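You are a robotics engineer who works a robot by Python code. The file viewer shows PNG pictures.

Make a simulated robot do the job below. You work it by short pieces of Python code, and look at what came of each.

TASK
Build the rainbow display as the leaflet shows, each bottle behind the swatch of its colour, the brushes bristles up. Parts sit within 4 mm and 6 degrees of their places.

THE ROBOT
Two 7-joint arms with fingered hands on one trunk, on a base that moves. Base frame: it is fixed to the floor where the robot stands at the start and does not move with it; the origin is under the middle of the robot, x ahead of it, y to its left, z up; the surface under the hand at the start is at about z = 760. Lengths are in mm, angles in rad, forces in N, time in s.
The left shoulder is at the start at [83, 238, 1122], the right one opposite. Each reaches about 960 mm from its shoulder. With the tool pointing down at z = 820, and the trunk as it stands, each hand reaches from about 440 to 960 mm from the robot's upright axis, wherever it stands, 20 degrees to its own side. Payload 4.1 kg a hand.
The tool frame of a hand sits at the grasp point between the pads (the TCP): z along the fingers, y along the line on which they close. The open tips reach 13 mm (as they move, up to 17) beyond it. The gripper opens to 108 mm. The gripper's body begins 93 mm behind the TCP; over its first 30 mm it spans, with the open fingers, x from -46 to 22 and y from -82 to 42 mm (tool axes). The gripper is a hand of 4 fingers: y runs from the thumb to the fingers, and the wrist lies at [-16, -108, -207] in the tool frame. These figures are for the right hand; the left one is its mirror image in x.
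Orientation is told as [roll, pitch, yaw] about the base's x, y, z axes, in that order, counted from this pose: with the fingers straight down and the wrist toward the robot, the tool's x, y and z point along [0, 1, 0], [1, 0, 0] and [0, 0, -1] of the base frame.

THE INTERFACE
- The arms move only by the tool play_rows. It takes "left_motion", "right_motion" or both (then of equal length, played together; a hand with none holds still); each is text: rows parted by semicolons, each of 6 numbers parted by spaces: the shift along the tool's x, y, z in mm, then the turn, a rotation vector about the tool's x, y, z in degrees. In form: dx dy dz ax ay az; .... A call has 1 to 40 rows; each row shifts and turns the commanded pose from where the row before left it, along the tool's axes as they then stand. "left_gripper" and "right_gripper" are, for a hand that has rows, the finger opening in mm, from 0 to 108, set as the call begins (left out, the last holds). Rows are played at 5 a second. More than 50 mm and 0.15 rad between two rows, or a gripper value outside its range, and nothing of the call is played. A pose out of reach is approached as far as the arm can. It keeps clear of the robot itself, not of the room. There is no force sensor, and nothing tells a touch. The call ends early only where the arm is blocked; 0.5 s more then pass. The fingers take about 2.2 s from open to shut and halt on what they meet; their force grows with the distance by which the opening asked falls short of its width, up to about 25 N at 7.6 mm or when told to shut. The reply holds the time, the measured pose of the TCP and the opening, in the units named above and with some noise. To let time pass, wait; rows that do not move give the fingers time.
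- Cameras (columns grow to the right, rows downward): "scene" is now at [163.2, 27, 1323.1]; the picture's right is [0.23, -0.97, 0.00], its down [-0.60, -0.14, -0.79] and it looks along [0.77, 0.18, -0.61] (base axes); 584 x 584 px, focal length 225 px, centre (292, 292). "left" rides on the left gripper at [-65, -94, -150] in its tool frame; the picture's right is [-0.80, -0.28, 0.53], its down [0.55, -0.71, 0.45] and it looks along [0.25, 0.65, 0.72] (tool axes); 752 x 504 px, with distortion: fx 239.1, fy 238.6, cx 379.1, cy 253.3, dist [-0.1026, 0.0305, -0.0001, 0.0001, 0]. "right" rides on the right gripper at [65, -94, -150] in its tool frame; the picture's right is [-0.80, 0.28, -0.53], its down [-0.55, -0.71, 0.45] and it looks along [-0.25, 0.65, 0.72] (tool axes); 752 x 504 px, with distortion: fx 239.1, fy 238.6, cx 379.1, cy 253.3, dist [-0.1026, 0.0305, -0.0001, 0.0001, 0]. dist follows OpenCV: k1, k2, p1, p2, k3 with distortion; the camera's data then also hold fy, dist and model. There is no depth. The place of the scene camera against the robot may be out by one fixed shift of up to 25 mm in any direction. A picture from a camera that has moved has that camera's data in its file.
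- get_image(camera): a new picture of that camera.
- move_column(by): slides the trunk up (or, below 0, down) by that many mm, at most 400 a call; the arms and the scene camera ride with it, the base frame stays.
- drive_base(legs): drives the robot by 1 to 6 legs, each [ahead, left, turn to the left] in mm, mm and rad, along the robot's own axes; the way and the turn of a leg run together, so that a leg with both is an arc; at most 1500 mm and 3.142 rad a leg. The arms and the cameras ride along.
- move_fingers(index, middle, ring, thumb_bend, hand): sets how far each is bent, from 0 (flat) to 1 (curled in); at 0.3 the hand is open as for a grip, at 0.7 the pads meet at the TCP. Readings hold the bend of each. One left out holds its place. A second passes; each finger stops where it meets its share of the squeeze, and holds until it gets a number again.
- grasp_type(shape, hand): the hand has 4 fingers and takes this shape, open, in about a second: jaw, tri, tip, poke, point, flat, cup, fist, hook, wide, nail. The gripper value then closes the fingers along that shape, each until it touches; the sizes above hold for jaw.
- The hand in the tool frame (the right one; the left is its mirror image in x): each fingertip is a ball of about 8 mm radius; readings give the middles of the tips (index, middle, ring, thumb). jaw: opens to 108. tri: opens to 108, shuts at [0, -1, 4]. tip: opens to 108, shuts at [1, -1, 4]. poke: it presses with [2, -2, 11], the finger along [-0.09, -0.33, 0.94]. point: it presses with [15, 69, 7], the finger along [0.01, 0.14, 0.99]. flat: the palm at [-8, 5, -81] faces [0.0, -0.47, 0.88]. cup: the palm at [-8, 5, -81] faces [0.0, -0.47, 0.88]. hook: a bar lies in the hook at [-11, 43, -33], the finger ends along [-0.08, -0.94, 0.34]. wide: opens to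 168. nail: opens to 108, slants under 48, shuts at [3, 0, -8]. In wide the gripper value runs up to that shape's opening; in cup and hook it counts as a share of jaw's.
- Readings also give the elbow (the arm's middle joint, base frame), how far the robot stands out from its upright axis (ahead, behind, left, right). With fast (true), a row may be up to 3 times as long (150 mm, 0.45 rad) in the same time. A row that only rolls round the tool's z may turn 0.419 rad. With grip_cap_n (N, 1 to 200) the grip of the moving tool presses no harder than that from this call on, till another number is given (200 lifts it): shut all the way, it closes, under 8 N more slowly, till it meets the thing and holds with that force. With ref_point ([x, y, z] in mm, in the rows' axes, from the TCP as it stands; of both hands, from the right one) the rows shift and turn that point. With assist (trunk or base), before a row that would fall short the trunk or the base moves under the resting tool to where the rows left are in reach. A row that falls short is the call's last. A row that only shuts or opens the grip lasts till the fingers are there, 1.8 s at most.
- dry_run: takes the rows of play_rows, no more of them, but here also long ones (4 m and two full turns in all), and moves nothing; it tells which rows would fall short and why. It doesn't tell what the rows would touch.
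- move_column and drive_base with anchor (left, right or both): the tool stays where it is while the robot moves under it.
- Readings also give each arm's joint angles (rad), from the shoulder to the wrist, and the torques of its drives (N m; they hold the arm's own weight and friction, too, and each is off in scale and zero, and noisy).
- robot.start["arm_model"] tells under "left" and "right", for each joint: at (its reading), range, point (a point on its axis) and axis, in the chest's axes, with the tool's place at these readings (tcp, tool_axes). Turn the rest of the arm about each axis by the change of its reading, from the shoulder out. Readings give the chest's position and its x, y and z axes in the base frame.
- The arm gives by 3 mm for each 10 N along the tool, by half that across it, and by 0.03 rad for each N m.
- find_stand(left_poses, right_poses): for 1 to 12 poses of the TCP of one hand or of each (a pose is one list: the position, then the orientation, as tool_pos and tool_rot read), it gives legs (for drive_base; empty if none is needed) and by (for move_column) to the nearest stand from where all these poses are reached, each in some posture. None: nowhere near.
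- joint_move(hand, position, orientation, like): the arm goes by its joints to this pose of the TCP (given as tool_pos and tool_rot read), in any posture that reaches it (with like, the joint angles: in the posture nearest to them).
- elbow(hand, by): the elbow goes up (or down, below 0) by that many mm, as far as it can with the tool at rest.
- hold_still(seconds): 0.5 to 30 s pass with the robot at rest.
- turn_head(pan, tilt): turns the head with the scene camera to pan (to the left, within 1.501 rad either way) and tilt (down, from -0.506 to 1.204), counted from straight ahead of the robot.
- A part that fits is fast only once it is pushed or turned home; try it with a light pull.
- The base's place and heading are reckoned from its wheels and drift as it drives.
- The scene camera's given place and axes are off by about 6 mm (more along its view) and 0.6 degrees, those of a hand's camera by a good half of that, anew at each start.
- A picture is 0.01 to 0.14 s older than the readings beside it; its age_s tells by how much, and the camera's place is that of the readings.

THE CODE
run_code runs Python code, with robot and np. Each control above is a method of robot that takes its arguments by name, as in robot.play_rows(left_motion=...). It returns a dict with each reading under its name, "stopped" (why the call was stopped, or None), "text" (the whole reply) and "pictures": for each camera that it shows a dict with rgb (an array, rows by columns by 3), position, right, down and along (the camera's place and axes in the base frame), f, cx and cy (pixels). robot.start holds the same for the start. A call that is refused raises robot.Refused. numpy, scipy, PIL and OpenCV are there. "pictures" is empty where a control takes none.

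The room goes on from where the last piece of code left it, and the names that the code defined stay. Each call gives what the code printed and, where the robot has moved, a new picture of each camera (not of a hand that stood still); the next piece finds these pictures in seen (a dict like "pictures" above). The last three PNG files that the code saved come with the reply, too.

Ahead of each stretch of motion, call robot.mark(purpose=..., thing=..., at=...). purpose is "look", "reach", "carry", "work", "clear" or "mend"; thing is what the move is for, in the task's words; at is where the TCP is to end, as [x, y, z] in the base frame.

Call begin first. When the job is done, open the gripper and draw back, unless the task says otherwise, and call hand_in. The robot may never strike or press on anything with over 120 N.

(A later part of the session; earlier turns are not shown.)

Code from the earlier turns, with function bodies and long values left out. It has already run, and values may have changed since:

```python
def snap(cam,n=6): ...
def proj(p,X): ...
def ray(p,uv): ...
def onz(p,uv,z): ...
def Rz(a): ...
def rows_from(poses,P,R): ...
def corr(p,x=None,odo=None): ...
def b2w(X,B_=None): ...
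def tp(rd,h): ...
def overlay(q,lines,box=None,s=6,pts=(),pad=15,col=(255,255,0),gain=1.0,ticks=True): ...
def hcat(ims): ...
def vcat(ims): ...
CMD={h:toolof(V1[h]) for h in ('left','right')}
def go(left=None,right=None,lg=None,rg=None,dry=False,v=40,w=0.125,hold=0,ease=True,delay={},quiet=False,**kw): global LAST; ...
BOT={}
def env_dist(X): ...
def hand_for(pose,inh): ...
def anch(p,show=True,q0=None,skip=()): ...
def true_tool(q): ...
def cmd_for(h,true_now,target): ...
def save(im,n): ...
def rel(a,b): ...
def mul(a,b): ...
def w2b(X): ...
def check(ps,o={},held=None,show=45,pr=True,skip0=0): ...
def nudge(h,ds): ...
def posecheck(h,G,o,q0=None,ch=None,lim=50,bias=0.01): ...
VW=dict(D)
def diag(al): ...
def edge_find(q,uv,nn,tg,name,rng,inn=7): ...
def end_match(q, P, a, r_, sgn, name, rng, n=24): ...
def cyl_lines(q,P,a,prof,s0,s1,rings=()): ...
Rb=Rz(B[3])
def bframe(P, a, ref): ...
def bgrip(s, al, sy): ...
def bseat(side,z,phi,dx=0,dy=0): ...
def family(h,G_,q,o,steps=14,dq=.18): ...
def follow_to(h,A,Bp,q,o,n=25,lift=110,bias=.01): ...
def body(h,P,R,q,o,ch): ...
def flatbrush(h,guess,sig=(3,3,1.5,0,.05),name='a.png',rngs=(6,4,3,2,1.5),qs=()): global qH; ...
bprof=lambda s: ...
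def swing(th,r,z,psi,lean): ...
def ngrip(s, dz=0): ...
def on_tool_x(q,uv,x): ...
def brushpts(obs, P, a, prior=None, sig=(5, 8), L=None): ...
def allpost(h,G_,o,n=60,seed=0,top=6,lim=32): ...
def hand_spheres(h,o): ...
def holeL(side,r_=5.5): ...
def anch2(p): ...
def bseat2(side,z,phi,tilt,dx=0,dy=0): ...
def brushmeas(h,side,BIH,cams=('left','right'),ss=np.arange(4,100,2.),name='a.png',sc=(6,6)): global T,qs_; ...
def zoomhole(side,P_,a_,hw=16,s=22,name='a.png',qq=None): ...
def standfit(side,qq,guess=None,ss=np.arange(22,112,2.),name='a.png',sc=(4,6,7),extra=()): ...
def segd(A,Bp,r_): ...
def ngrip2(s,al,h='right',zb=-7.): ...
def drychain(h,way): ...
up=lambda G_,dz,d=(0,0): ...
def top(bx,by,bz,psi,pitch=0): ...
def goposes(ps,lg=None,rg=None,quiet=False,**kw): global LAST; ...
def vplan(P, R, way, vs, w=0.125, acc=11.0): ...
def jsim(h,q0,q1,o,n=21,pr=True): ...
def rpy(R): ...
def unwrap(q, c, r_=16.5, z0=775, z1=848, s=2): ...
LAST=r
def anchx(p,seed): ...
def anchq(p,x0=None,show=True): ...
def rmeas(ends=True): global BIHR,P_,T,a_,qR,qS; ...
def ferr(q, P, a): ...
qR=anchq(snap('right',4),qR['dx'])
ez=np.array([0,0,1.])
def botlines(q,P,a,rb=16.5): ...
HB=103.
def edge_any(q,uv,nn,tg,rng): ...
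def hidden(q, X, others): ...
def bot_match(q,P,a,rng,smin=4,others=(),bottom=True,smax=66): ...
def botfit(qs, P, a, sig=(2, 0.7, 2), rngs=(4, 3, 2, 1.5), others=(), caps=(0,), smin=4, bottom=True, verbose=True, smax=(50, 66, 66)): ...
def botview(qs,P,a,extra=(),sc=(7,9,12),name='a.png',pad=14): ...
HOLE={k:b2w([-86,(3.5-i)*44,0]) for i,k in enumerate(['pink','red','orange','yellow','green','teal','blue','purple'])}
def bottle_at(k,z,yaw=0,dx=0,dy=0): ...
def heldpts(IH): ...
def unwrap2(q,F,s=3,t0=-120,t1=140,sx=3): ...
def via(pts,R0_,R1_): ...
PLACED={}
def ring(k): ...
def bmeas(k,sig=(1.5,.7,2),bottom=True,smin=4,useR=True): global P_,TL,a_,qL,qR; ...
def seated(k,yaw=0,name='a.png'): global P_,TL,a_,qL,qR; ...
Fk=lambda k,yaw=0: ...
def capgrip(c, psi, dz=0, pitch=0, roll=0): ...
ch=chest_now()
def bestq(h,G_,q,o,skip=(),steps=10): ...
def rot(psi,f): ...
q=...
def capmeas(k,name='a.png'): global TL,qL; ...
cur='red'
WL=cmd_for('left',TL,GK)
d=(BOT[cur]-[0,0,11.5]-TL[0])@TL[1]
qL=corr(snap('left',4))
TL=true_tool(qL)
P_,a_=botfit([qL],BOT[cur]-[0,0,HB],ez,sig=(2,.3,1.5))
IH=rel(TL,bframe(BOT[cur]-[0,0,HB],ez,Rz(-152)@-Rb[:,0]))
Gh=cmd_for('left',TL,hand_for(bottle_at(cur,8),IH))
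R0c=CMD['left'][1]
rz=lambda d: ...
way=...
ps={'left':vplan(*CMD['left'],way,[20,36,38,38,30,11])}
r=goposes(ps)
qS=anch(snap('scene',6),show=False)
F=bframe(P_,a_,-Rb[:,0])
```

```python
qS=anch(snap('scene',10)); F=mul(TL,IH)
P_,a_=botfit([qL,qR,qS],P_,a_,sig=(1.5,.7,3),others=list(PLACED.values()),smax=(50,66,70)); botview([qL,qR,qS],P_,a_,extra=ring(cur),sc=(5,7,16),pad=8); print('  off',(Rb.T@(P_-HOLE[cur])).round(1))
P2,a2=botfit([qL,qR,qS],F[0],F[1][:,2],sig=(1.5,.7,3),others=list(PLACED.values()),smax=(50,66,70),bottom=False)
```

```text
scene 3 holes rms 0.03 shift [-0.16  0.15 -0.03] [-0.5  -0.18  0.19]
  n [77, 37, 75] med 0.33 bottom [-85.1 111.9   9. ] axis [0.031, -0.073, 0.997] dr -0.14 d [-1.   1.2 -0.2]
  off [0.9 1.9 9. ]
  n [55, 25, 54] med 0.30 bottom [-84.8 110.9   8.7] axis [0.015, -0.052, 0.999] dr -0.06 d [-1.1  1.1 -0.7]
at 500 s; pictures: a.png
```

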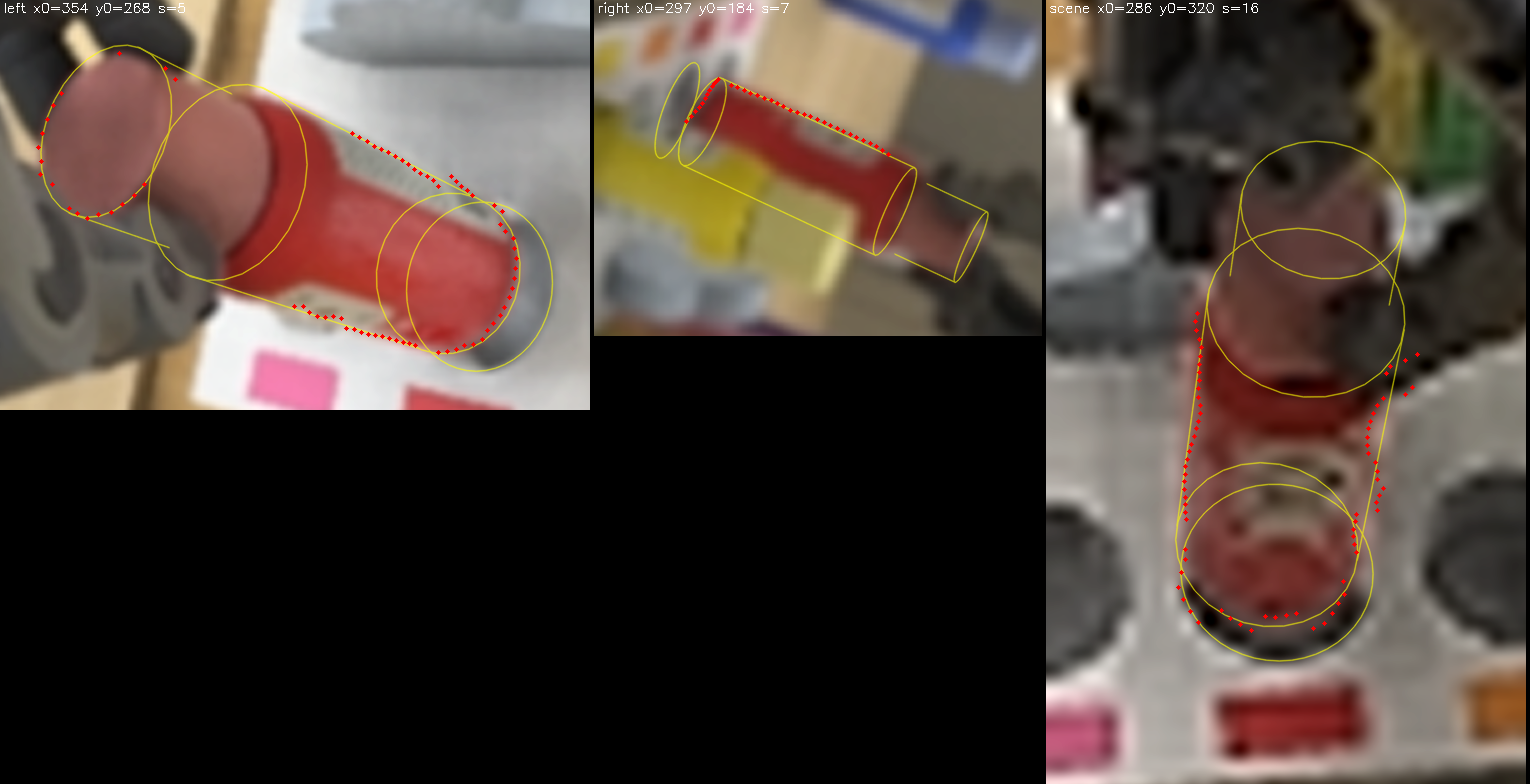

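```python
IH=rel(TL,bframe((P_+P2)/2,(a2+F[1][:,2])/np.linalg.norm(a2+F[1][:,2]),F[1][:,0])); tq0=np.array(r['left_joint torques'])
r=go(left=nudge('left',[(-1.0,-1.1,-6.5)]),v=4)
def bmeas3(k,sig=(1.5,.7,2),bottom=True,smin=4):
    global qL,qR,qS,TL,P_,a_
    qL=anchq(snap('left',4),qL.get('dx')); qR=dict(qR); qR['rgb']=snap('right',4)['rgb']; qS=anch(snap('scene',8),show=False); TL=true_tool(qL); F=mul(TL,IH); print('  carried',(Rb.T@(F[0]-HOLE[k])).round(1))
    P_,a_=botfit([qL,qR],F[0],F[1][:,2],sig=sig,others=list(PLACED.values()),bottom=bottom,smin=smin); print('  off',(Rb.T@(P_-HOLE[k])).round(1))
    ims=[]
    for q,hw,s in ((qL,26,11),(qR,16,18),(qS,12,24)):
        c=proj(q,HOLE[k]+[0,0,4]).round().astype(int); box=(c[0]-hw,c[1]-hw,c[0]+hw,c[1]+hw)
        ims.append(vcat([overlay(q,[ring(k)[0][:1]],box=box,s=s,gain=1.15),overlay(q,botlines(q,P_,a_)+ring(k),box=box,s=s,gain=1.15)]))
    save(hcat(ims),'a.png')
bmeas3(cur)
```

```text
left t 501.4 pos [576.1  37.7 885.3] err [ 2.51 -2.84 -0.18] rot err [-0.01  0.01  0.19] w 19.8 elbow [592.5, 225.5, 1254.4] q [ 1.7   0.13 -1.8   1.94  1.4  -1.8   2.75]
left ['s0', 's1', 's2', 's3', 'b4', 's4'] rms 0.04 shift [ 1.1 -1.   1.4] [-2.  -0.2 -2.4]
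  carried [0.6 1.1 1.1]
  n [79, 37] med 0.22 bottom [-85.7 110.7  -0.1] axis [0.022, -0.038, 0.999] dr -0.16 d [-0.8  1.8 -1.2]
  off [ 0.3  0.7 -0.1]
at 501 s; pictures: scene, left, a.png
```

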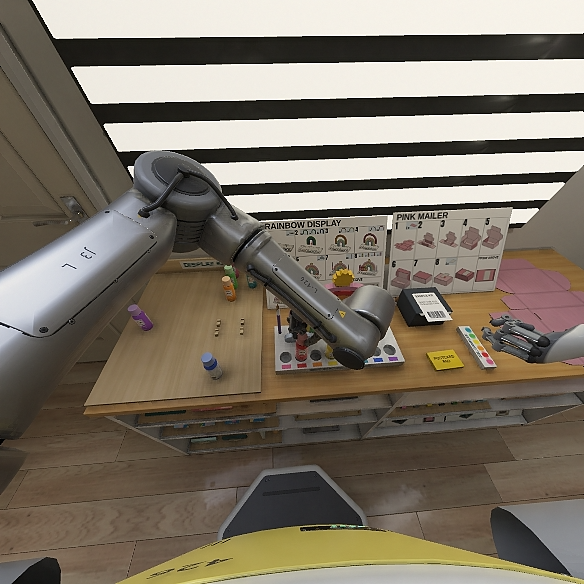

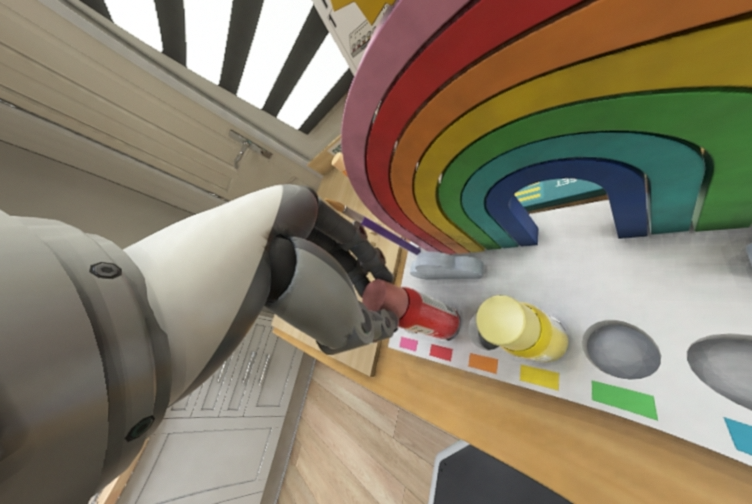

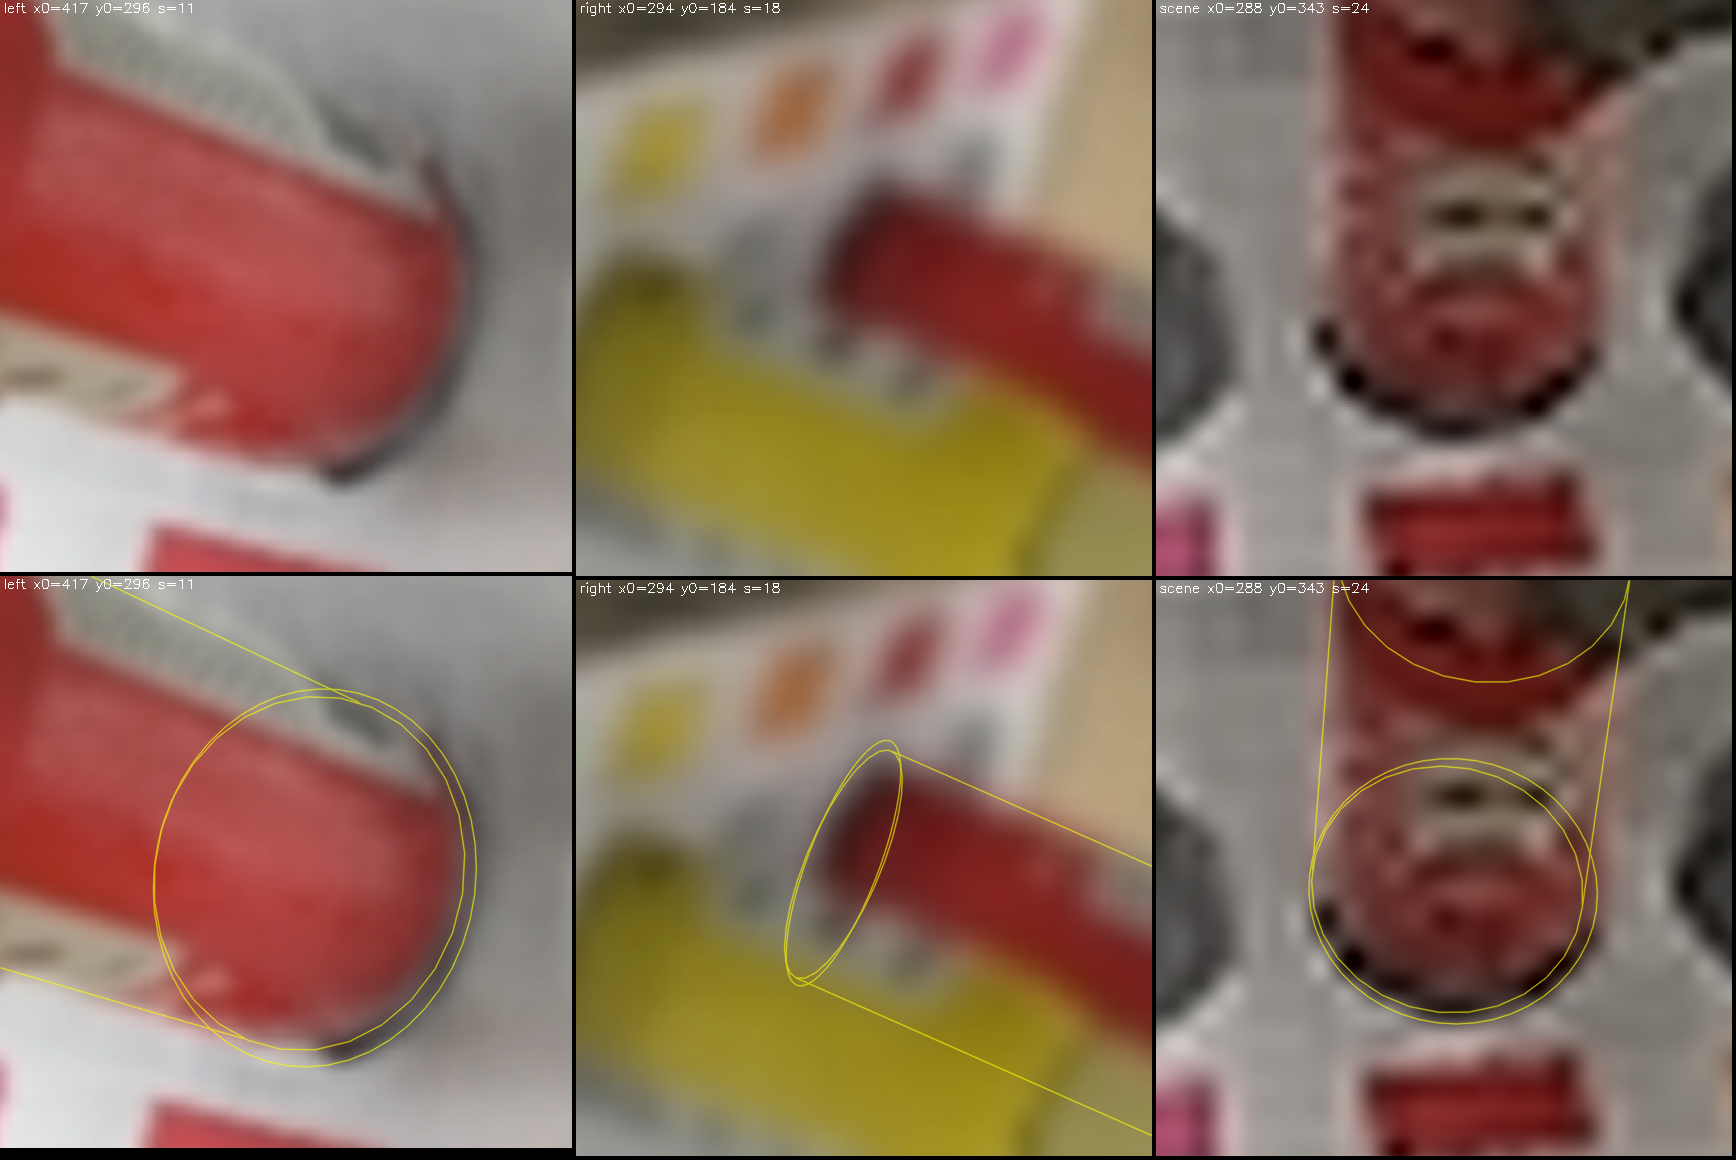

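```python
def sink(k,first=6.,lean=(0,0),zend=-20.3,z_now=1.):
    global r
    z0=tp(LAST,'left')[0][2]; tq=np.array(LAST['left_joint torques']); tips0=np.array(LAST['left_fingertips'])
    r=go(left=nudge('left',[(0,0,-first)]),v=3.5,quiet=True); dz=tp(r,'left')[0][2]-z0; dt=np.array(r['left_joint torques'])-tq
    print('first: dz %.1f'%dz,'dtorque',dt.round(1),'tips',(np.array(r['left_fingertips'])-tips0)[[0,1,3]].round(1).tolist())
    if dz>-first+2.3 or np.abs(dt[:4]).max()>2.6: print('LOAD - stop'); return False
    r=go(left=nudge('left',[(lean[0],lean[1],zend-z_now-dz)]),v=5,quiet=True); dt=np.array(r['left_joint torques'])-tq
    print('down: dz %.1f'%(tp(r,'left')[0][2]-z0),'z',tp(r,'left')[0][2],'dtorque',dt.round(1),'tips',(np.array(r['left_fingertips'])-tips0)[[0,1,3]].round(1).tolist()); return True
ok=sink(cur,lean=(-1,1.8),z_now=.8)
```

```text
first: dz -5.3 dtorque [-0.3  0.7  0.1  0.7 -0.1  0.1 -0. ] tips [[0.0, 0.0, 0.0], [-1.1, 0.9, -0.2], [0.0, 0.0, 0.0]]
down: dz -20.8 z 864.5 dtorque [-1.  -0.4 -0.3  0.8  0.3  0.3 -0. ] tips [[0.0, 0.0, 0.0], [-0.8, 0.4, -0.8], [0.0, 0.0, 0.0]]
at 504 s; pictures: scene, left
```

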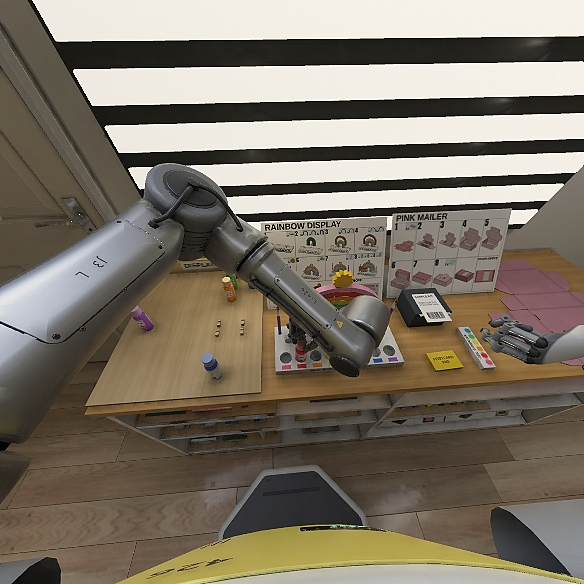

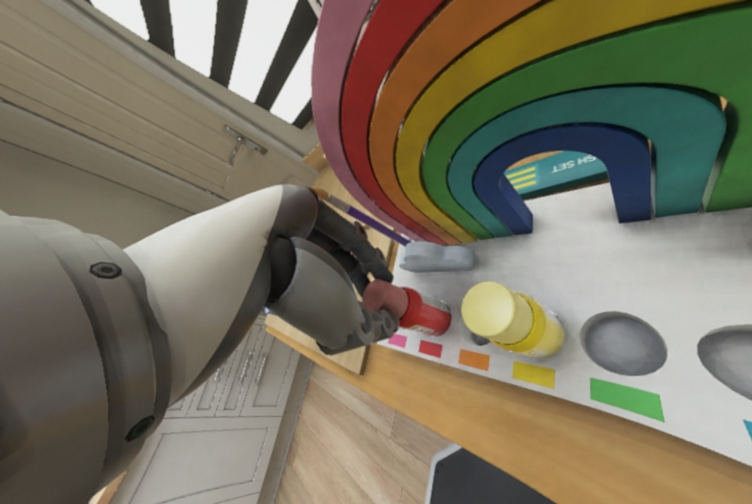

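```python
def release(k,dz=-1.2):
    global r
    robot.mark(purpose='clear',thing=k+' bottle',at=[float(x) for x in CMD['left'][0]+[0,0,50]])
    r=goposes({'left':[nudge('left',[(0,0,dz)])[0]]*3},lg=38,quiet=True); PLACED[k]=HOLE[k]+[0,0,82.5]; BOT[k]=PLACED[k]
def seated(k,name='a.png'):
    global qL,qR,qS,TL,P_,a_
    qL=anchq(snap('left',4),qL.get('dx'),show=False); qR=dict(qR); qR['rgb']=snap('right',4)['rgb']; TL=true_tool(qL); qS=anch(snap('scene',6),show=False)
    P0=HOLE[k]-[0,0,20.5]
    save(hcat([overlay(q,botlines(q,P0,ez)+ring(k),s=s,pad=8,gain=1.15) for q,s in ((qL,5),(qR,7),(qS,10))]),name)
    print('cap in hand',((PLACED[k]-[0,0,11.5]-TL[0])@TL[1]).round(1))
release(cur); seated(cur)
nxt='orange'; GK=capgrip(BOT[nxt],-3)
way=[up(CMD['left'],45,(-1,1))]+via([(-60,175,190,.2),(40,280,195,.7)],CMD['left'][1],GK[1])+[up(GK,70,(-22,-10)),up(GK,34)]
ps={'left':vplan(*CMD['left'],way,[22,38,38,38,16])}
check(ps,{'left':38},show=40,skip0=2); print(robot.dry_run(left_motion=rows_from(ps['left'],*CMD['left']))['text'][:100])
```

```text
cap in hand [0.6 0.  2.6]
18 clear: {'left-orange': (19, 17, 15), 'left-green': (25, 17, 5), 'left-red': (29, 2, 15), 'left-rainbow': (32, 2, 2)} {'left': (0.21, 'j', 4, 'row', 7)} {'left': [1.48, 0.91, -1.9, 1.74, 0.73, -0.77, 1.62]}
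every row is in reach
left fingertips at the last pose, as now bent (base frame): [[885.0, 227.0, 89
at 506 s; pictures: scene, left, a.png
```

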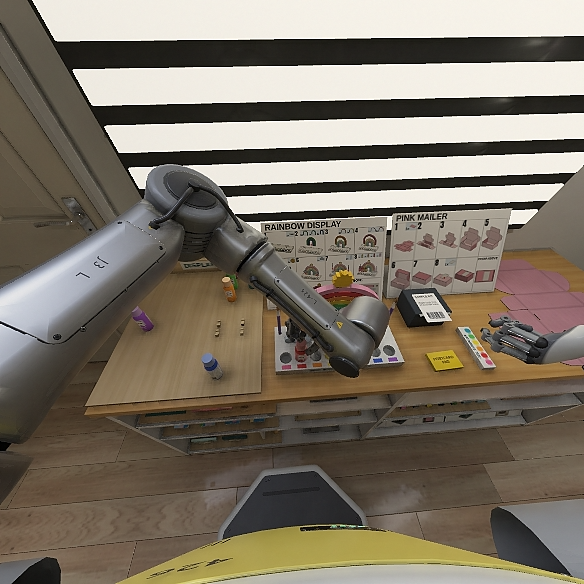

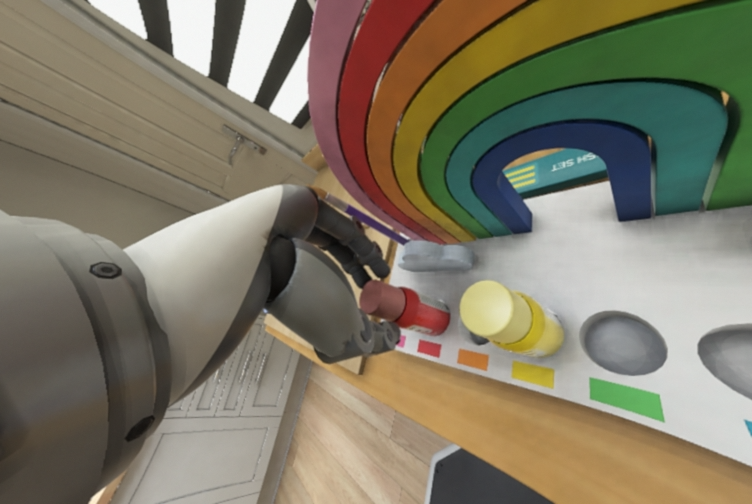

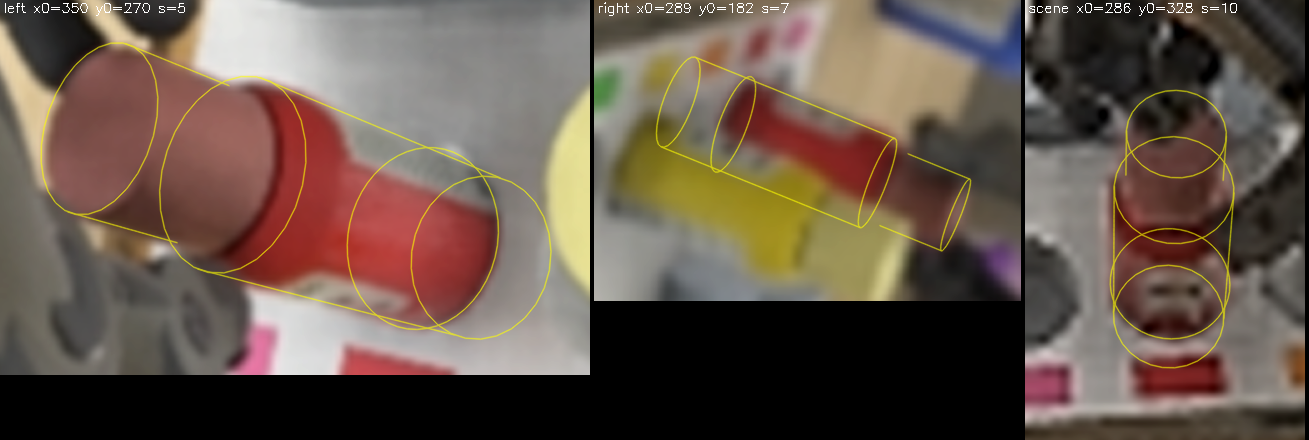

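```python
def grab(k,psi,pitch=0,roll=0,label=0):
    global r,qL,TL,IH,cur,GK
    cur=k; c=capmeas(k,'b.png'); assert np.linalg.norm(c-BOT[k])<5; BOT[k]=c
    GK=capgrip(c,psi,0,pitch,roll); WL=cmd_for('left',TL,GK)
    r=go(left=[up(WL,19),WL],v=9,quiet=True)
    qL=corr(snap('left',3)); TL=true_tool(qL); d=(BOT[k]-[0,0,11.5]-TL[0])@TL[1]; print('cap in hand',d.round(1))
    assert np.abs(d-[.3,-.5,3.6]).max()<3.2
    r=go(left=[],lg=0,hold=4,quiet=True); print(np.array(r['left_fingertips']).round(1).tolist(),'z',tp(r,'left')[0][2],r['left_elbow'],np.round(r['left_joint angles'],2))
    qL=corr(snap('left',4)); TL=true_tool(qL); BOT.pop(k)
    X=TL[0]+TL[1]@np.array([.3,-.5,3.6]); P0=np.array([X[0],X[1],c[2]-HB])
    P1,a1=botfit([qL],P0,ez,sig=(1,.3,1.),bottom=False,others=list(BOT.values())); botview([qL],P1,a1,sc=(6,))
    IH=rel(TL,bframe(P1,a1,Rz(label)@-Rb[:,0]))
robot.mark(purpose='reach',thing='orange bottle',at=[float(x) for x in GK[0]])
r=goposes(ps); grab('orange',-3,label=-1.5)
```

```text
left t 509.5 pos [176.4 339.6 109.2] err [ 0.22 -1.92 -0.2 ] rot err [0.01 0.06 0.31] w 39.1 elbow [586.9, 527.5, 1272.1] q [ 1.52  0.91 -1.94  1.76  0.73 -0.77  1.66]
  cap [859.8 242.4 872.4] r 13.30 n [28] med 0.14 d [-0.8  0.4 -0.1]
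orange [174.7 342.1  83.2] moved [-0.8  0.3 -0.1]
cap in hand [ 1.2 -1.4  3.5]
[[-9.5, 15.3, 5.2], [10.5, 16.5, 4.7], [26.9, -6.3, -69.5], [1.2, -19.7, 3.1]] z 864.7 [586.3, 522.3, 1246.9] [ 1.47  0.88 -1.95  1.72  0.67 -0.75  1.7 ]
  n [61] med 0.17 bottom [173.1 341.7 -19.8] axis [0.013, -0.0, 1.0] dr 0.52 d [ 1.3 -0.6 -0. ]
at 513 s; pictures: scene, left, b.png, a.png
```

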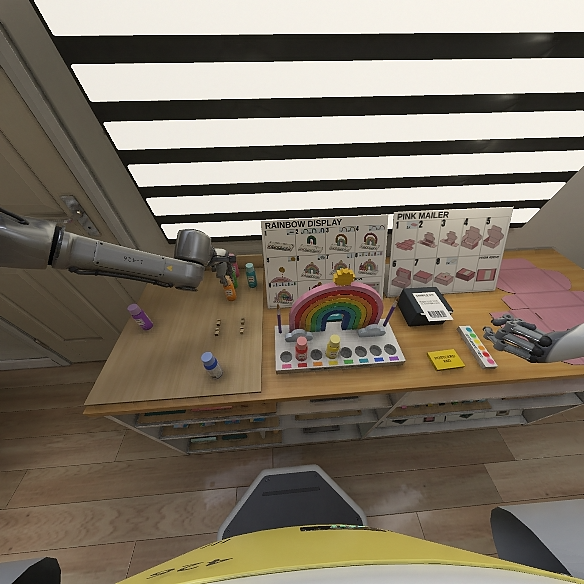

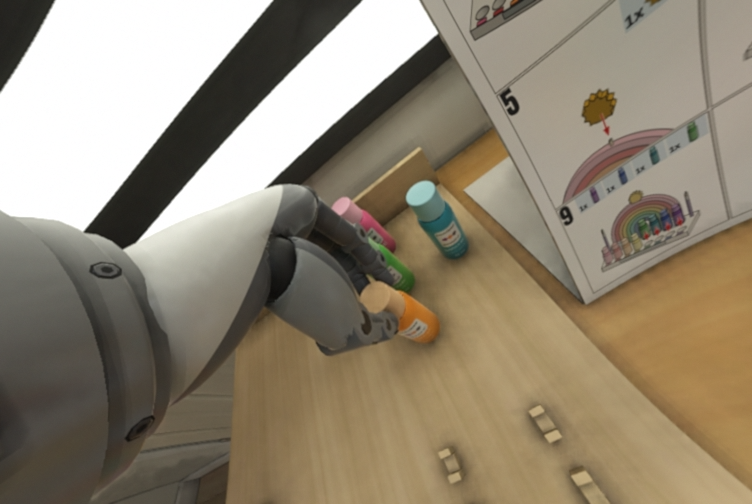

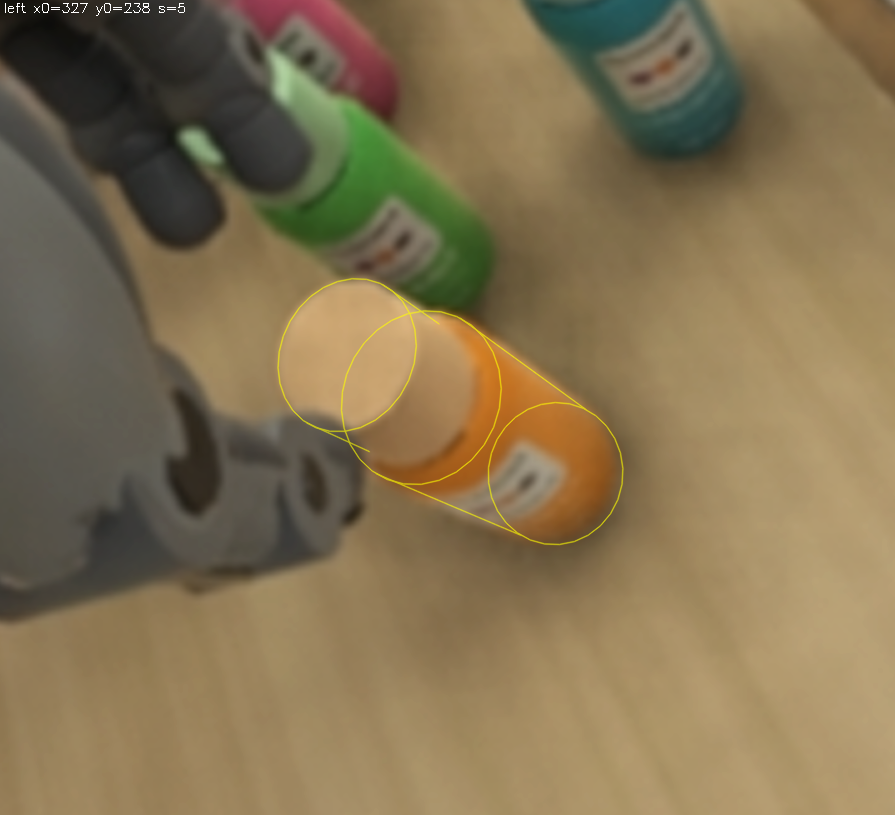

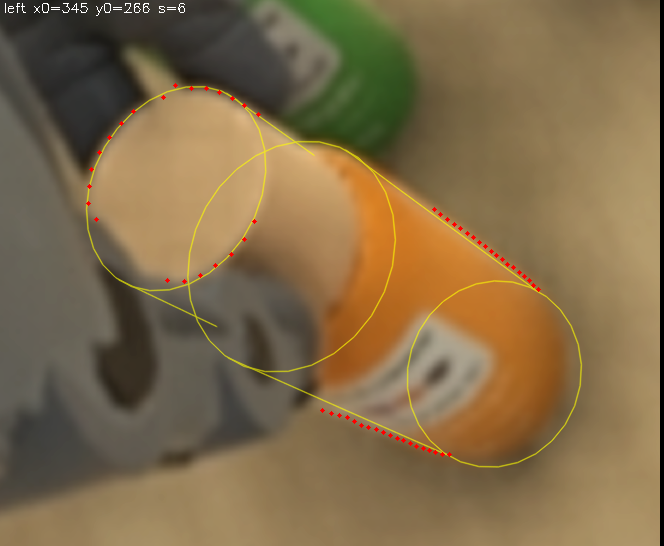

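```python
def carry(k,pts,vs,z=7,lift=(-8,0,45),show=40,label=0):
    global r,ps,Gh
    Gh=cmd_for('left',TL,hand_for(bottle_at(k,z),IH)); Gh=(Gh[0]+Rb@BIAS,Gh[1])
    way=[up(CMD['left'],lift[2],lift[:2])]+via(pts,CMD['left'][1],Gh[1])+[up(Gh,78,(0,2)),up(Gh,25),Gh]
    ps={'left':vplan(*CMD['left'],way,vs)}
    b,mm=check(ps,{'left':24},heldpts(IH),show=show,skip0=1); t=robot.dry_run(left_motion=rows_from(ps['left'],*CMD['left']))['text']; print(t[:60].split('\n')[0])
    return b,t.startswith('every')
BIAS=np.array([-1.,0.5,0])
X=TL[0]+TL[1]@np.array([.3,-.5,3.6]); IH=rel(TL,bframe([X[0],X[1],769.5],ez,Rz(-1.5)@-Rb[:,0]))
b,ok=carry('orange',[(70,300,190,.2),(-45,205,212,.6),(-84,105,208,1)],[24,38,38,36,26,24,12])
```

```text
21 clear: {'left-green': (29, 1, 5), 'left-yellow': (23, 20, 0), 'left-red': (22, 20, 5), 'left-rainbow': (33, 20, 7), 'held-green': (33, 1, 4), 'held-yellow': (12, 20, 2), 'held-red': (10, 16, 6), 'held-table': (26, 1, 7), 'held-base': (7, 20, 7), 'held-cloudL': (33, 20, 4), 'held-cloudtopL': (39, 17, 5), 'held-brushL': (36, 10, 3)} {'left': (0.05, 'j', 4, 'row', 10)} {'left': [1.59, 0.33, -1.85, 2.2, 0.73, -1.52, 2.35]}
every row is in reach
at 513 s; pictures: scene
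```

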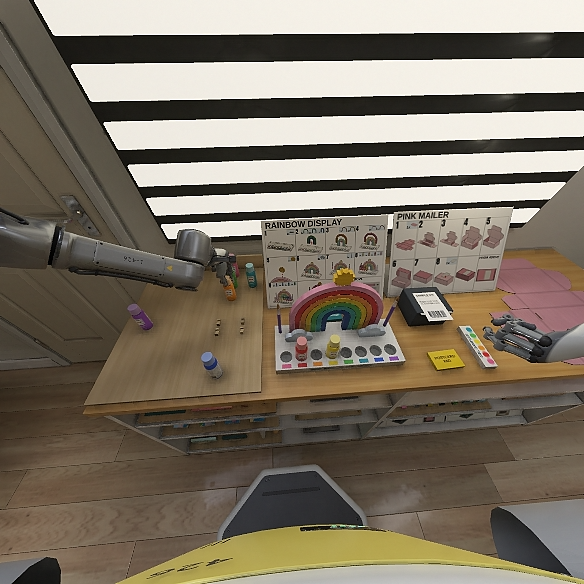

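```python
def carry(k,pts,vs,z=7,lift=(-8,0,45),show=40,hi=92):
    global r,ps,Gh
    Gh=cmd_for('left',TL,hand_for(bottle_at(k,z),IH)); Gh=(Gh[0]+Rb@BIAS,Gh[1])
    way=[up(CMD['left'],lift[2],lift[:2])]+via(pts,CMD['left'][1],Gh[1])+[up(Gh,hi,(0,1)),up(Gh,25),Gh]
    ps={'left':vplan(*CMD['left'],way,vs)}
    b,mm=check(ps,{'left':24},heldpts(IH),show=show,skip0=1); t=robot.dry_run(left_motion=rows_from(ps['left'],*CMD['left']))['text']; print(t[:60].split('\n')[0])
    return b,t.startswith('every')
b,ok=carry('orange',[(70,300,190,.2),(-42,200,215,.6),(-82,105,216,1)],[24,38,38,32,20,26,12])
assert ok and min(v[0] for k,v in b.items() if k!='held-base')>=9
robot.mark(purpose='carry',thing='orange bottle',at=[float(x) for x in hand_for(bottle_at(cur,-20),IH)[0]])
r=goposes(ps); qL['dx']=None; bmeas3(cur)
```

```text
22 clear: {'left-green': (30, 1, 5), 'left-yellow': (23, 21, 0), 'left-red': (22, 21, 5), 'left-rainbow': (33, 21, 7), 'held-green': (33, 1, 4), 'held-yellow': (12, 21, 2), 'held-red': (10, 17, 6), 'held-table': (27, 21, 7), 'held-base': (7, 21, 7), 'held-cloudL': (33, 21, 4), 'held-cloudtopL': (39, 18, 5), 'held-brushL': (31, 10, 4)} {'left': (0.06, 'j', 4, 'row', 10)} {'left': [1.59, 0.33, -1.85, 2.2, 0.73, -1.52, 2.35]}
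every row is in reach
left t 518.1 pos [-86.1  63.9 102.1] err [ 1.32 -2.69 -0.28] rot err [ 0.19 -0.05  0.3 ] w 20.4 elbow [615.4, 291.9, 1259.8] q [ 1.66  0.3  -1.91  2.18  0.75 -1.46  2.42]
left ['s0', 'b4', 's4', 'b5', 's5', 'b6', 's6', 'b7', 's7'] rms 0.05 shift [-0.4 -1.7  0.3] [ 1.7 -3.7 -3. ]
  carried [-0.5 -1.6  7.2]
  n [81, 31] med 0.27 bottom [-86.5  64.9   7.6] axis [-0.019, -0.008, 1.0] dr 0.71 d [ 1.3 -0.1  0.3]
  off [-0.5 -1.1  7.6]
at 518 s; pictures: scene, left, a.png
```

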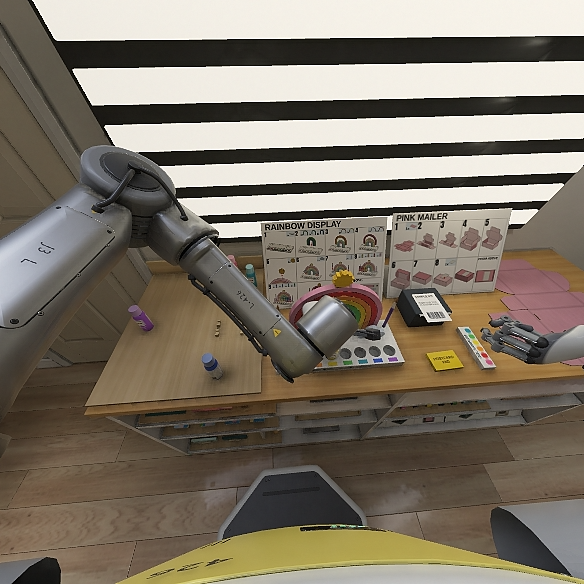

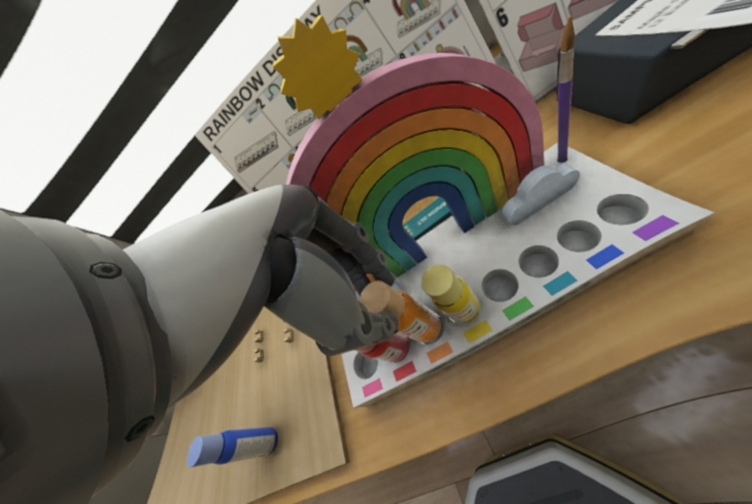

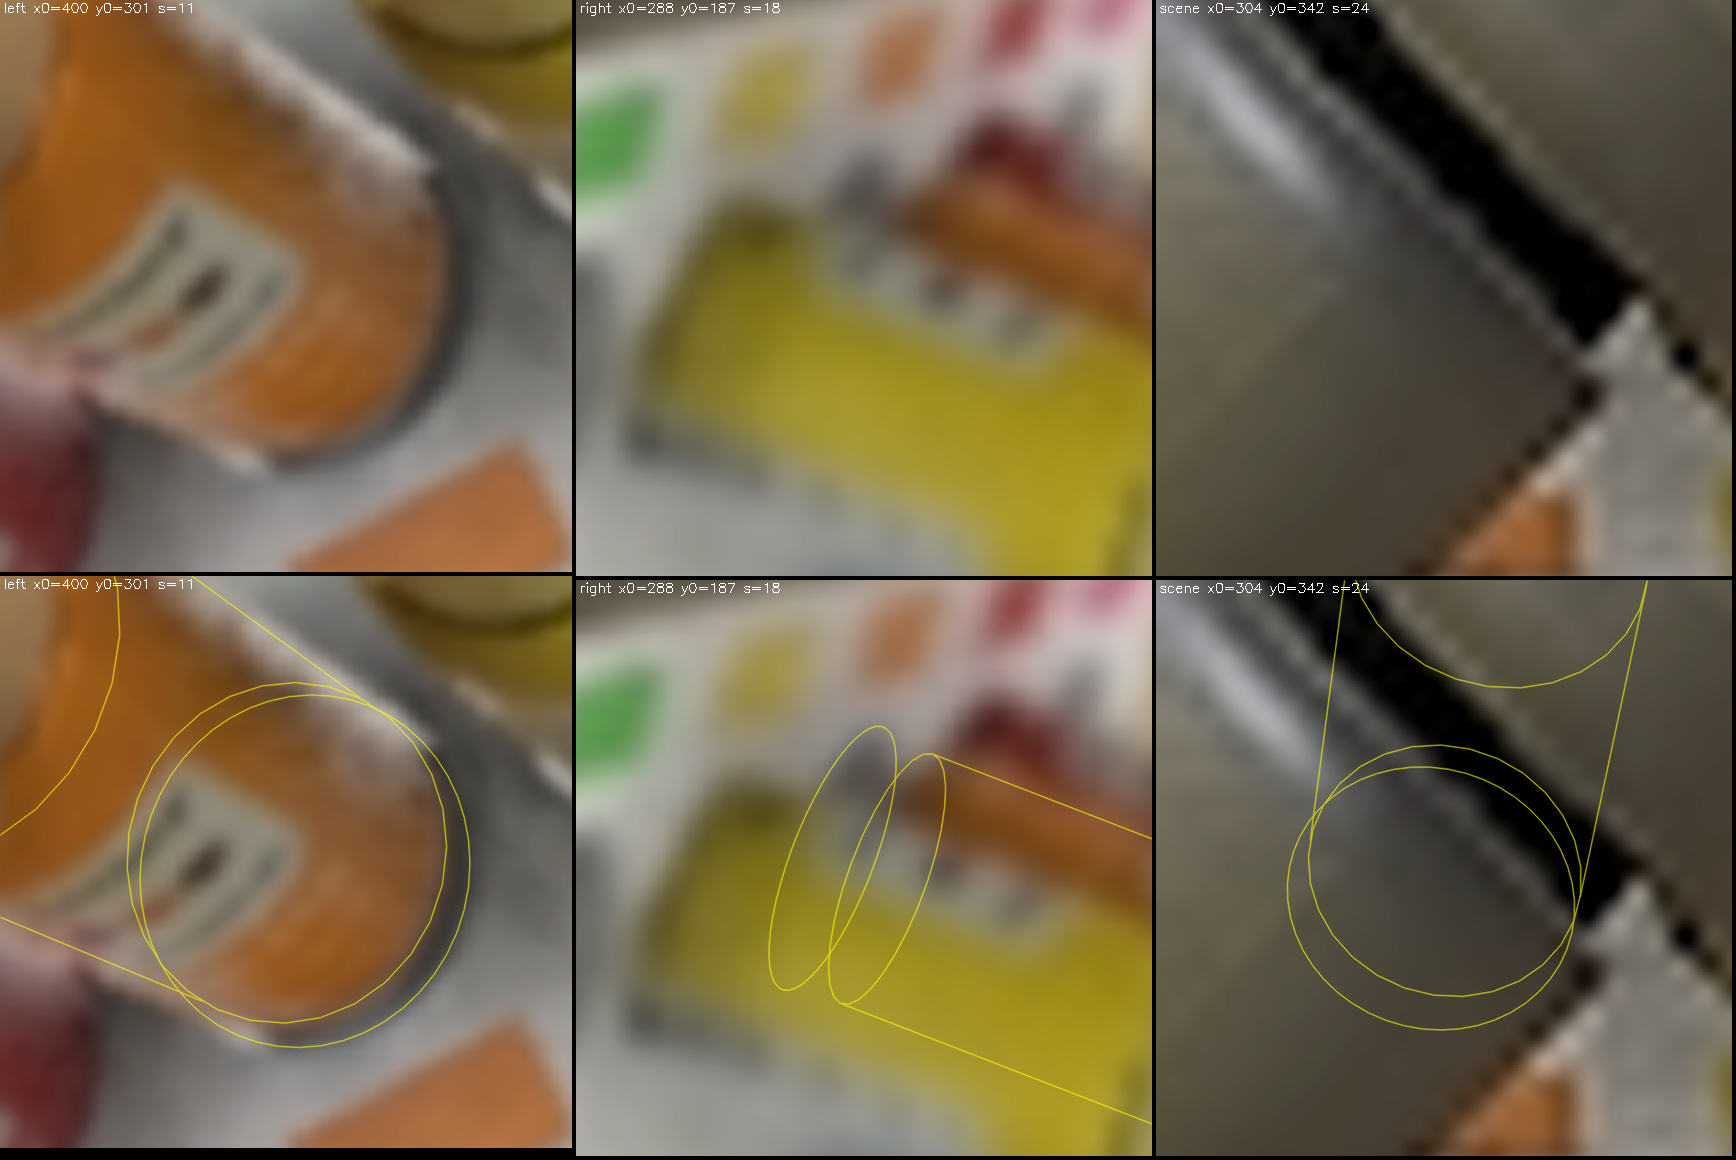

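```python
def sink(k,off,depth=4.5,zend=-20.3,lean=(0,0),gain=.9):
    global r
    z0=tp(LAST,'left')[0][2]; tq=np.array(LAST['left_joint torques']); tips0=np.array(LAST['left_fingertips']); cx,cy=-gain*off[0],-gain*off[1]; tot=off[2]+depth
    r=go(left=nudge('left',[(cx,cy,-min(off[2]*.55,off[2]-1.5)),(cx,cy,-tot)]),v=4,quiet=True); dz=tp(r,'left')[0][2]-z0; dt=np.array(r['left_joint torques'])-tq
    print('first: asked %.1f dz %.1f'%(-tot,dz),'dtorque',dt.round(1),'tips',(np.array(r['left_fingertips'])-tips0)[[0,1,3]].round(1).tolist())
    if dz>-tot+2.3 or np.abs(dt[:4]).max()>2.6: print('LOAD - stop'); return False
    r=go(left=nudge('left',[(lean[0],lean[1],zend-off[2]-dz)]),v=5,quiet=True); dt=np.array(r['left_joint torques'])-tq
    print('down: dz %.1f'%(tp(r,'left')[0][2]-z0),'z',tp(r,'left')[0][2],'dtorque',dt.round(1),'tips',(np.array(r['left_fingertips'])-tips0)[[0,1,3]].round(1).tolist()); return True
ok=sink(cur,Rb.T@(P_-HOLE[cur]),lean=(.8,.3))
```

```text
first: asked -12.1 dz -11.8 dtorque [-0.2 -0.5  0.3  0.1 -0.   0.  -0. ] tips [[0.0, 0.0, 0.0], [0.0, 0.0, 0.0], [0.0, 0.0, 0.0]]
down: dz -27.4 z 863.9 dtorque [-0.6 -0.  -1.5  0.   0.4  0.1 -0.1] tips [[0.0, 0.0, 0.0], [0.0, 0.0, 0.0], [0.0, 0.0, 0.0]]
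at 522 s; pictures: scene, left
```

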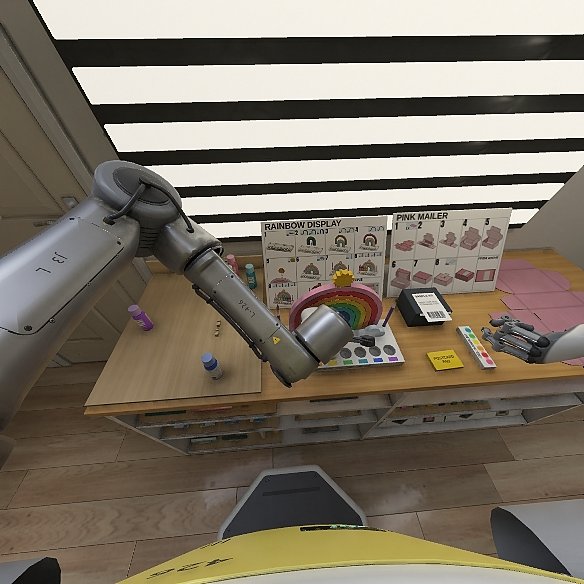

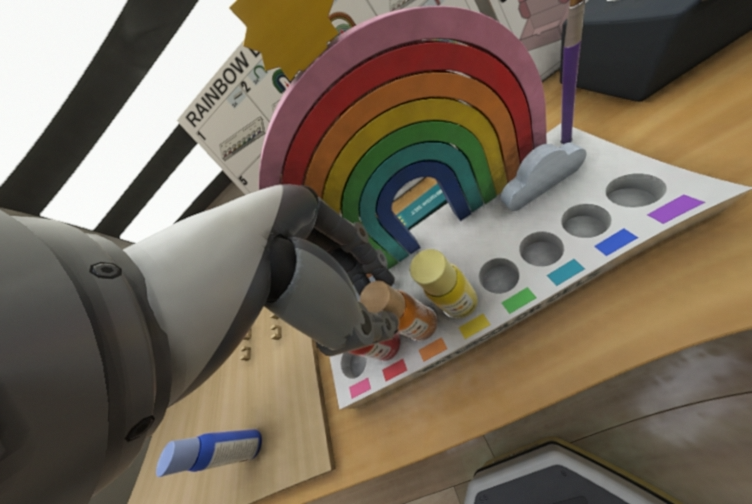

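```python
release(cur,-.6); seated(cur)
for uv in [(545,114),(485,170)]: print('table back edge',w2b(onz(VW['WL'],uv,767)).round())
print({k:v.round().tolist() for k,v in env_dist(np.array([b2w([350,341,130]),b2w([350,341,250])])).items() if v.min()<120})
for psi in (0,15,28):
    Gk=capgrip(BOT['pink'],psi); print(psi,end=''); follow_to('left',CMD['left'],Gk,np.array(LAST['left_joint angles']),37); X,r_=body('left',*Gk,q,37,ch); print('    max bx',(w2b(X)[:26,0]+r_[:26]).max().round())
    print('   place',end=''); posecheck('left',capgrip(HOLE['pink']+[0,0,82.5],psi),38,lim=30)
```

```text
cap in hand [-0.4 -1.6  3.6]
table back edge [372.  43. -22.]
table back edge [367. 204. -22.]
{'green': [108.0, 193.0], 'pink': [59.0, 171.0], 'rail': [83.0, 203.0]}
0  q [ 1.42  0.61 -1.84  1.12  1.09 -0.63  1.23] margin 0.34 j6min 0.63 ep 0.0 elbow [ 612.  429. 1203.] {'green': (3, 16), 'pink': (4, 15), 'rail': (24, 0)}
    max bx 351.0
   place  q [ 1.58  0.49 -2.05  2.31  0.55 -1.44  2.45] ep 0.0 elbow [ 619.  368. 1246.] {'red': (22, 0), 'rainbow': (29, 2), 'cloudtopL': (26, 0), 'brushL': (28, 7)}
15  q [ 1.41  0.57 -1.81  1.09  1.02 -0.82  1.49] margin 0.35 j6min 0.82 ep 0.0 elbow [ 614.  413. 1195.] {'green': (4, 16), 'pink': (4, 15), 'leaflet': (32, 24), 'rail': (23, 0)}
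    max bx 352.0
   place  q [ 1.56  0.43 -1.97  2.28  0.74 -1.59  2.63] ep 0.0 elbow [ 619.  348. 1232.] {'red': (25, 15), 'cloudtopL': (28, 0), 'brushL': (28, 2)}
28  q [ 1.41  0.51 -1.8   1.03  1.04 -0.97  1.66] margin 0.35 j6min 0.97 ep 0.0 elbow [ 615.  390. 1189.] {'green': (10, 16), 'pink': (4, 15), 'leaflet': (7, 24), 'rail': (23, 0)}
    max bx 351.0
   place  q [ 1.54  0.39 -1.89  2.24  0.9  -1.69  2.78] ep 0.0 elbow [ 617.  334. 1220.] {'red': (20, 16), 'brushL': (29, 2)}
at 523 s; pictures: scene, left, a.png
```

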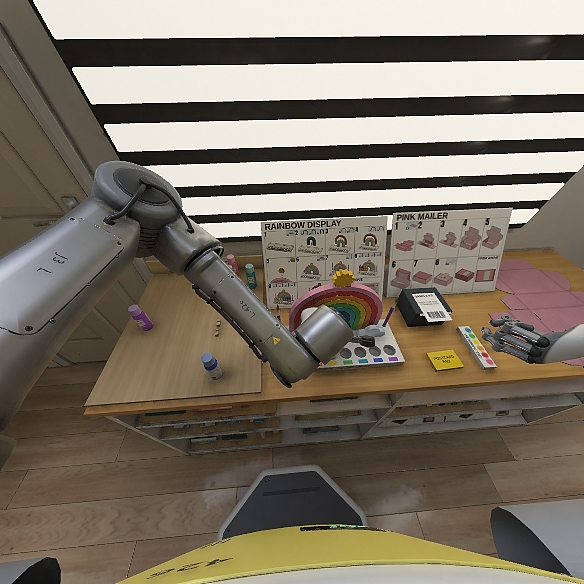

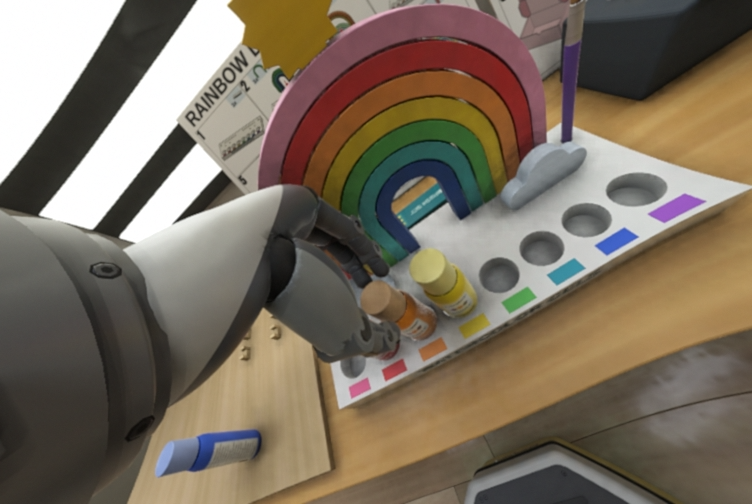

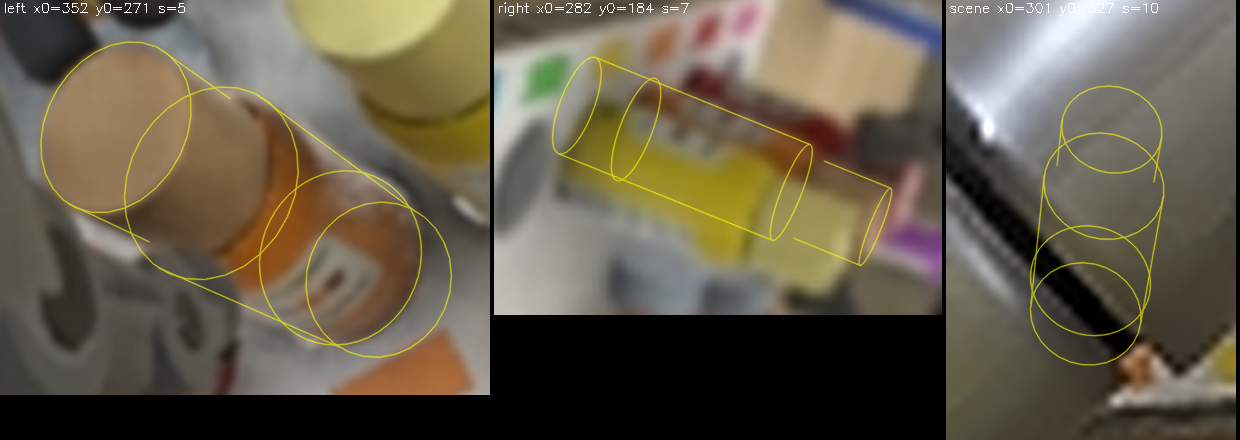

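```python
def line2(q1,u1,q2,u2,by=341):
    n1=np.cross(ray(q1,u1[0]),ray(q1,u1[1])); n2=np.cross(ray(q2,u2[0]),ray(q2,u2[1])); ey=Rb[:,1]
    X=np.linalg.solve(np.array([n1,n2,ey]),[n1@q1['position'],n2@q2['position'],ey@b2w([0,by,0])]); return w2b(X).round(),(Rb.T@np.cross(n1,n2)/np.linalg.norm(np.cross(n1,n2))).round(2)
qS=anch(snap('scene',4),show=False)
L=lambda bx,bz:[np.array([b2w([bx,y,bz]) for y in np.linspace(150,520,40)])]
save(vcat([hcat([overlay(VW['RB'],L(367,-22)+L(367,100)+L(343,47),box=(180,0,560,200),s=2,gain=1.3),overlay(VW['WL'],L(367,-22)+L(367,100)+L(343,47),box=(240,20,580,300),s=2,gain=1.3)]),overlay(VW['Lred'],L(367,-22)+L(367,100)+L(343,47),box=(150,200,450,504),s=2,gain=1.3)]),'a.png')
for psi in (-18,-28):
    Gk=capgrip(BOT['pink'],psi); print(psi,end=''); follow_to('left',CMD['left'],Gk,np.array(LAST['left_joint angles']),37); X,r_=body('left',*Gk,q,37,ch); print('    max bx',(w2b(X)[:26,0]+r_[:26]).max().round())
    print('   place',end=''); posecheck('left',capgrip(HOLE['pink']+[0,0,82.5],psi),38,lim=30)
```

```text
code13:33: RuntimeWarning: invalid value encountered in cast
  for uv in uvs: cv2.polylines(ov,[np.round((uv-[x0,y0])*s*16).astype(np.int32)],False,col,1,cv2.LINE_AA,4)
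-18  q [ 1.46  0.62 -1.91  1.07  1.43 -0.42  0.71] margin 0.34 j6min 0.42 ep 0.0 elbow [ 614.  427. 1217.] {'green': (7, 16), 'pink': (4, 15), 'rail': (23, 5)}
    max bx 352.0
   place  q [ 1.6   0.57 -2.13  2.31  0.35 -1.21  2.23] ep 0.0 elbow [ 617.  397. 1259.] {'red': (14, 0), 'cloudtopL': (27, 0), 'brushL': (29, 7)}
-28  q [ 1.44  0.6  -1.83  0.99  1.76 -0.44  0.2 ] margin 0.34 j6min 0.36 ep 0.0 elbow [ 614.  423. 1212.] {'green': (12, 16), 'pink': (4, 15), 'rail': (23, 5)}
    max bx 351.0
   place  q [ 1.61  0.61 -2.17  2.29  0.25 -1.07  2.11] ep 0.0 elbow [ 615.  412. 1267.] {'red': (9, 0), 'rainbow': (29, 7), 'cloudtopL': (27, 5)}
at 523 s; pictures: a.png
```

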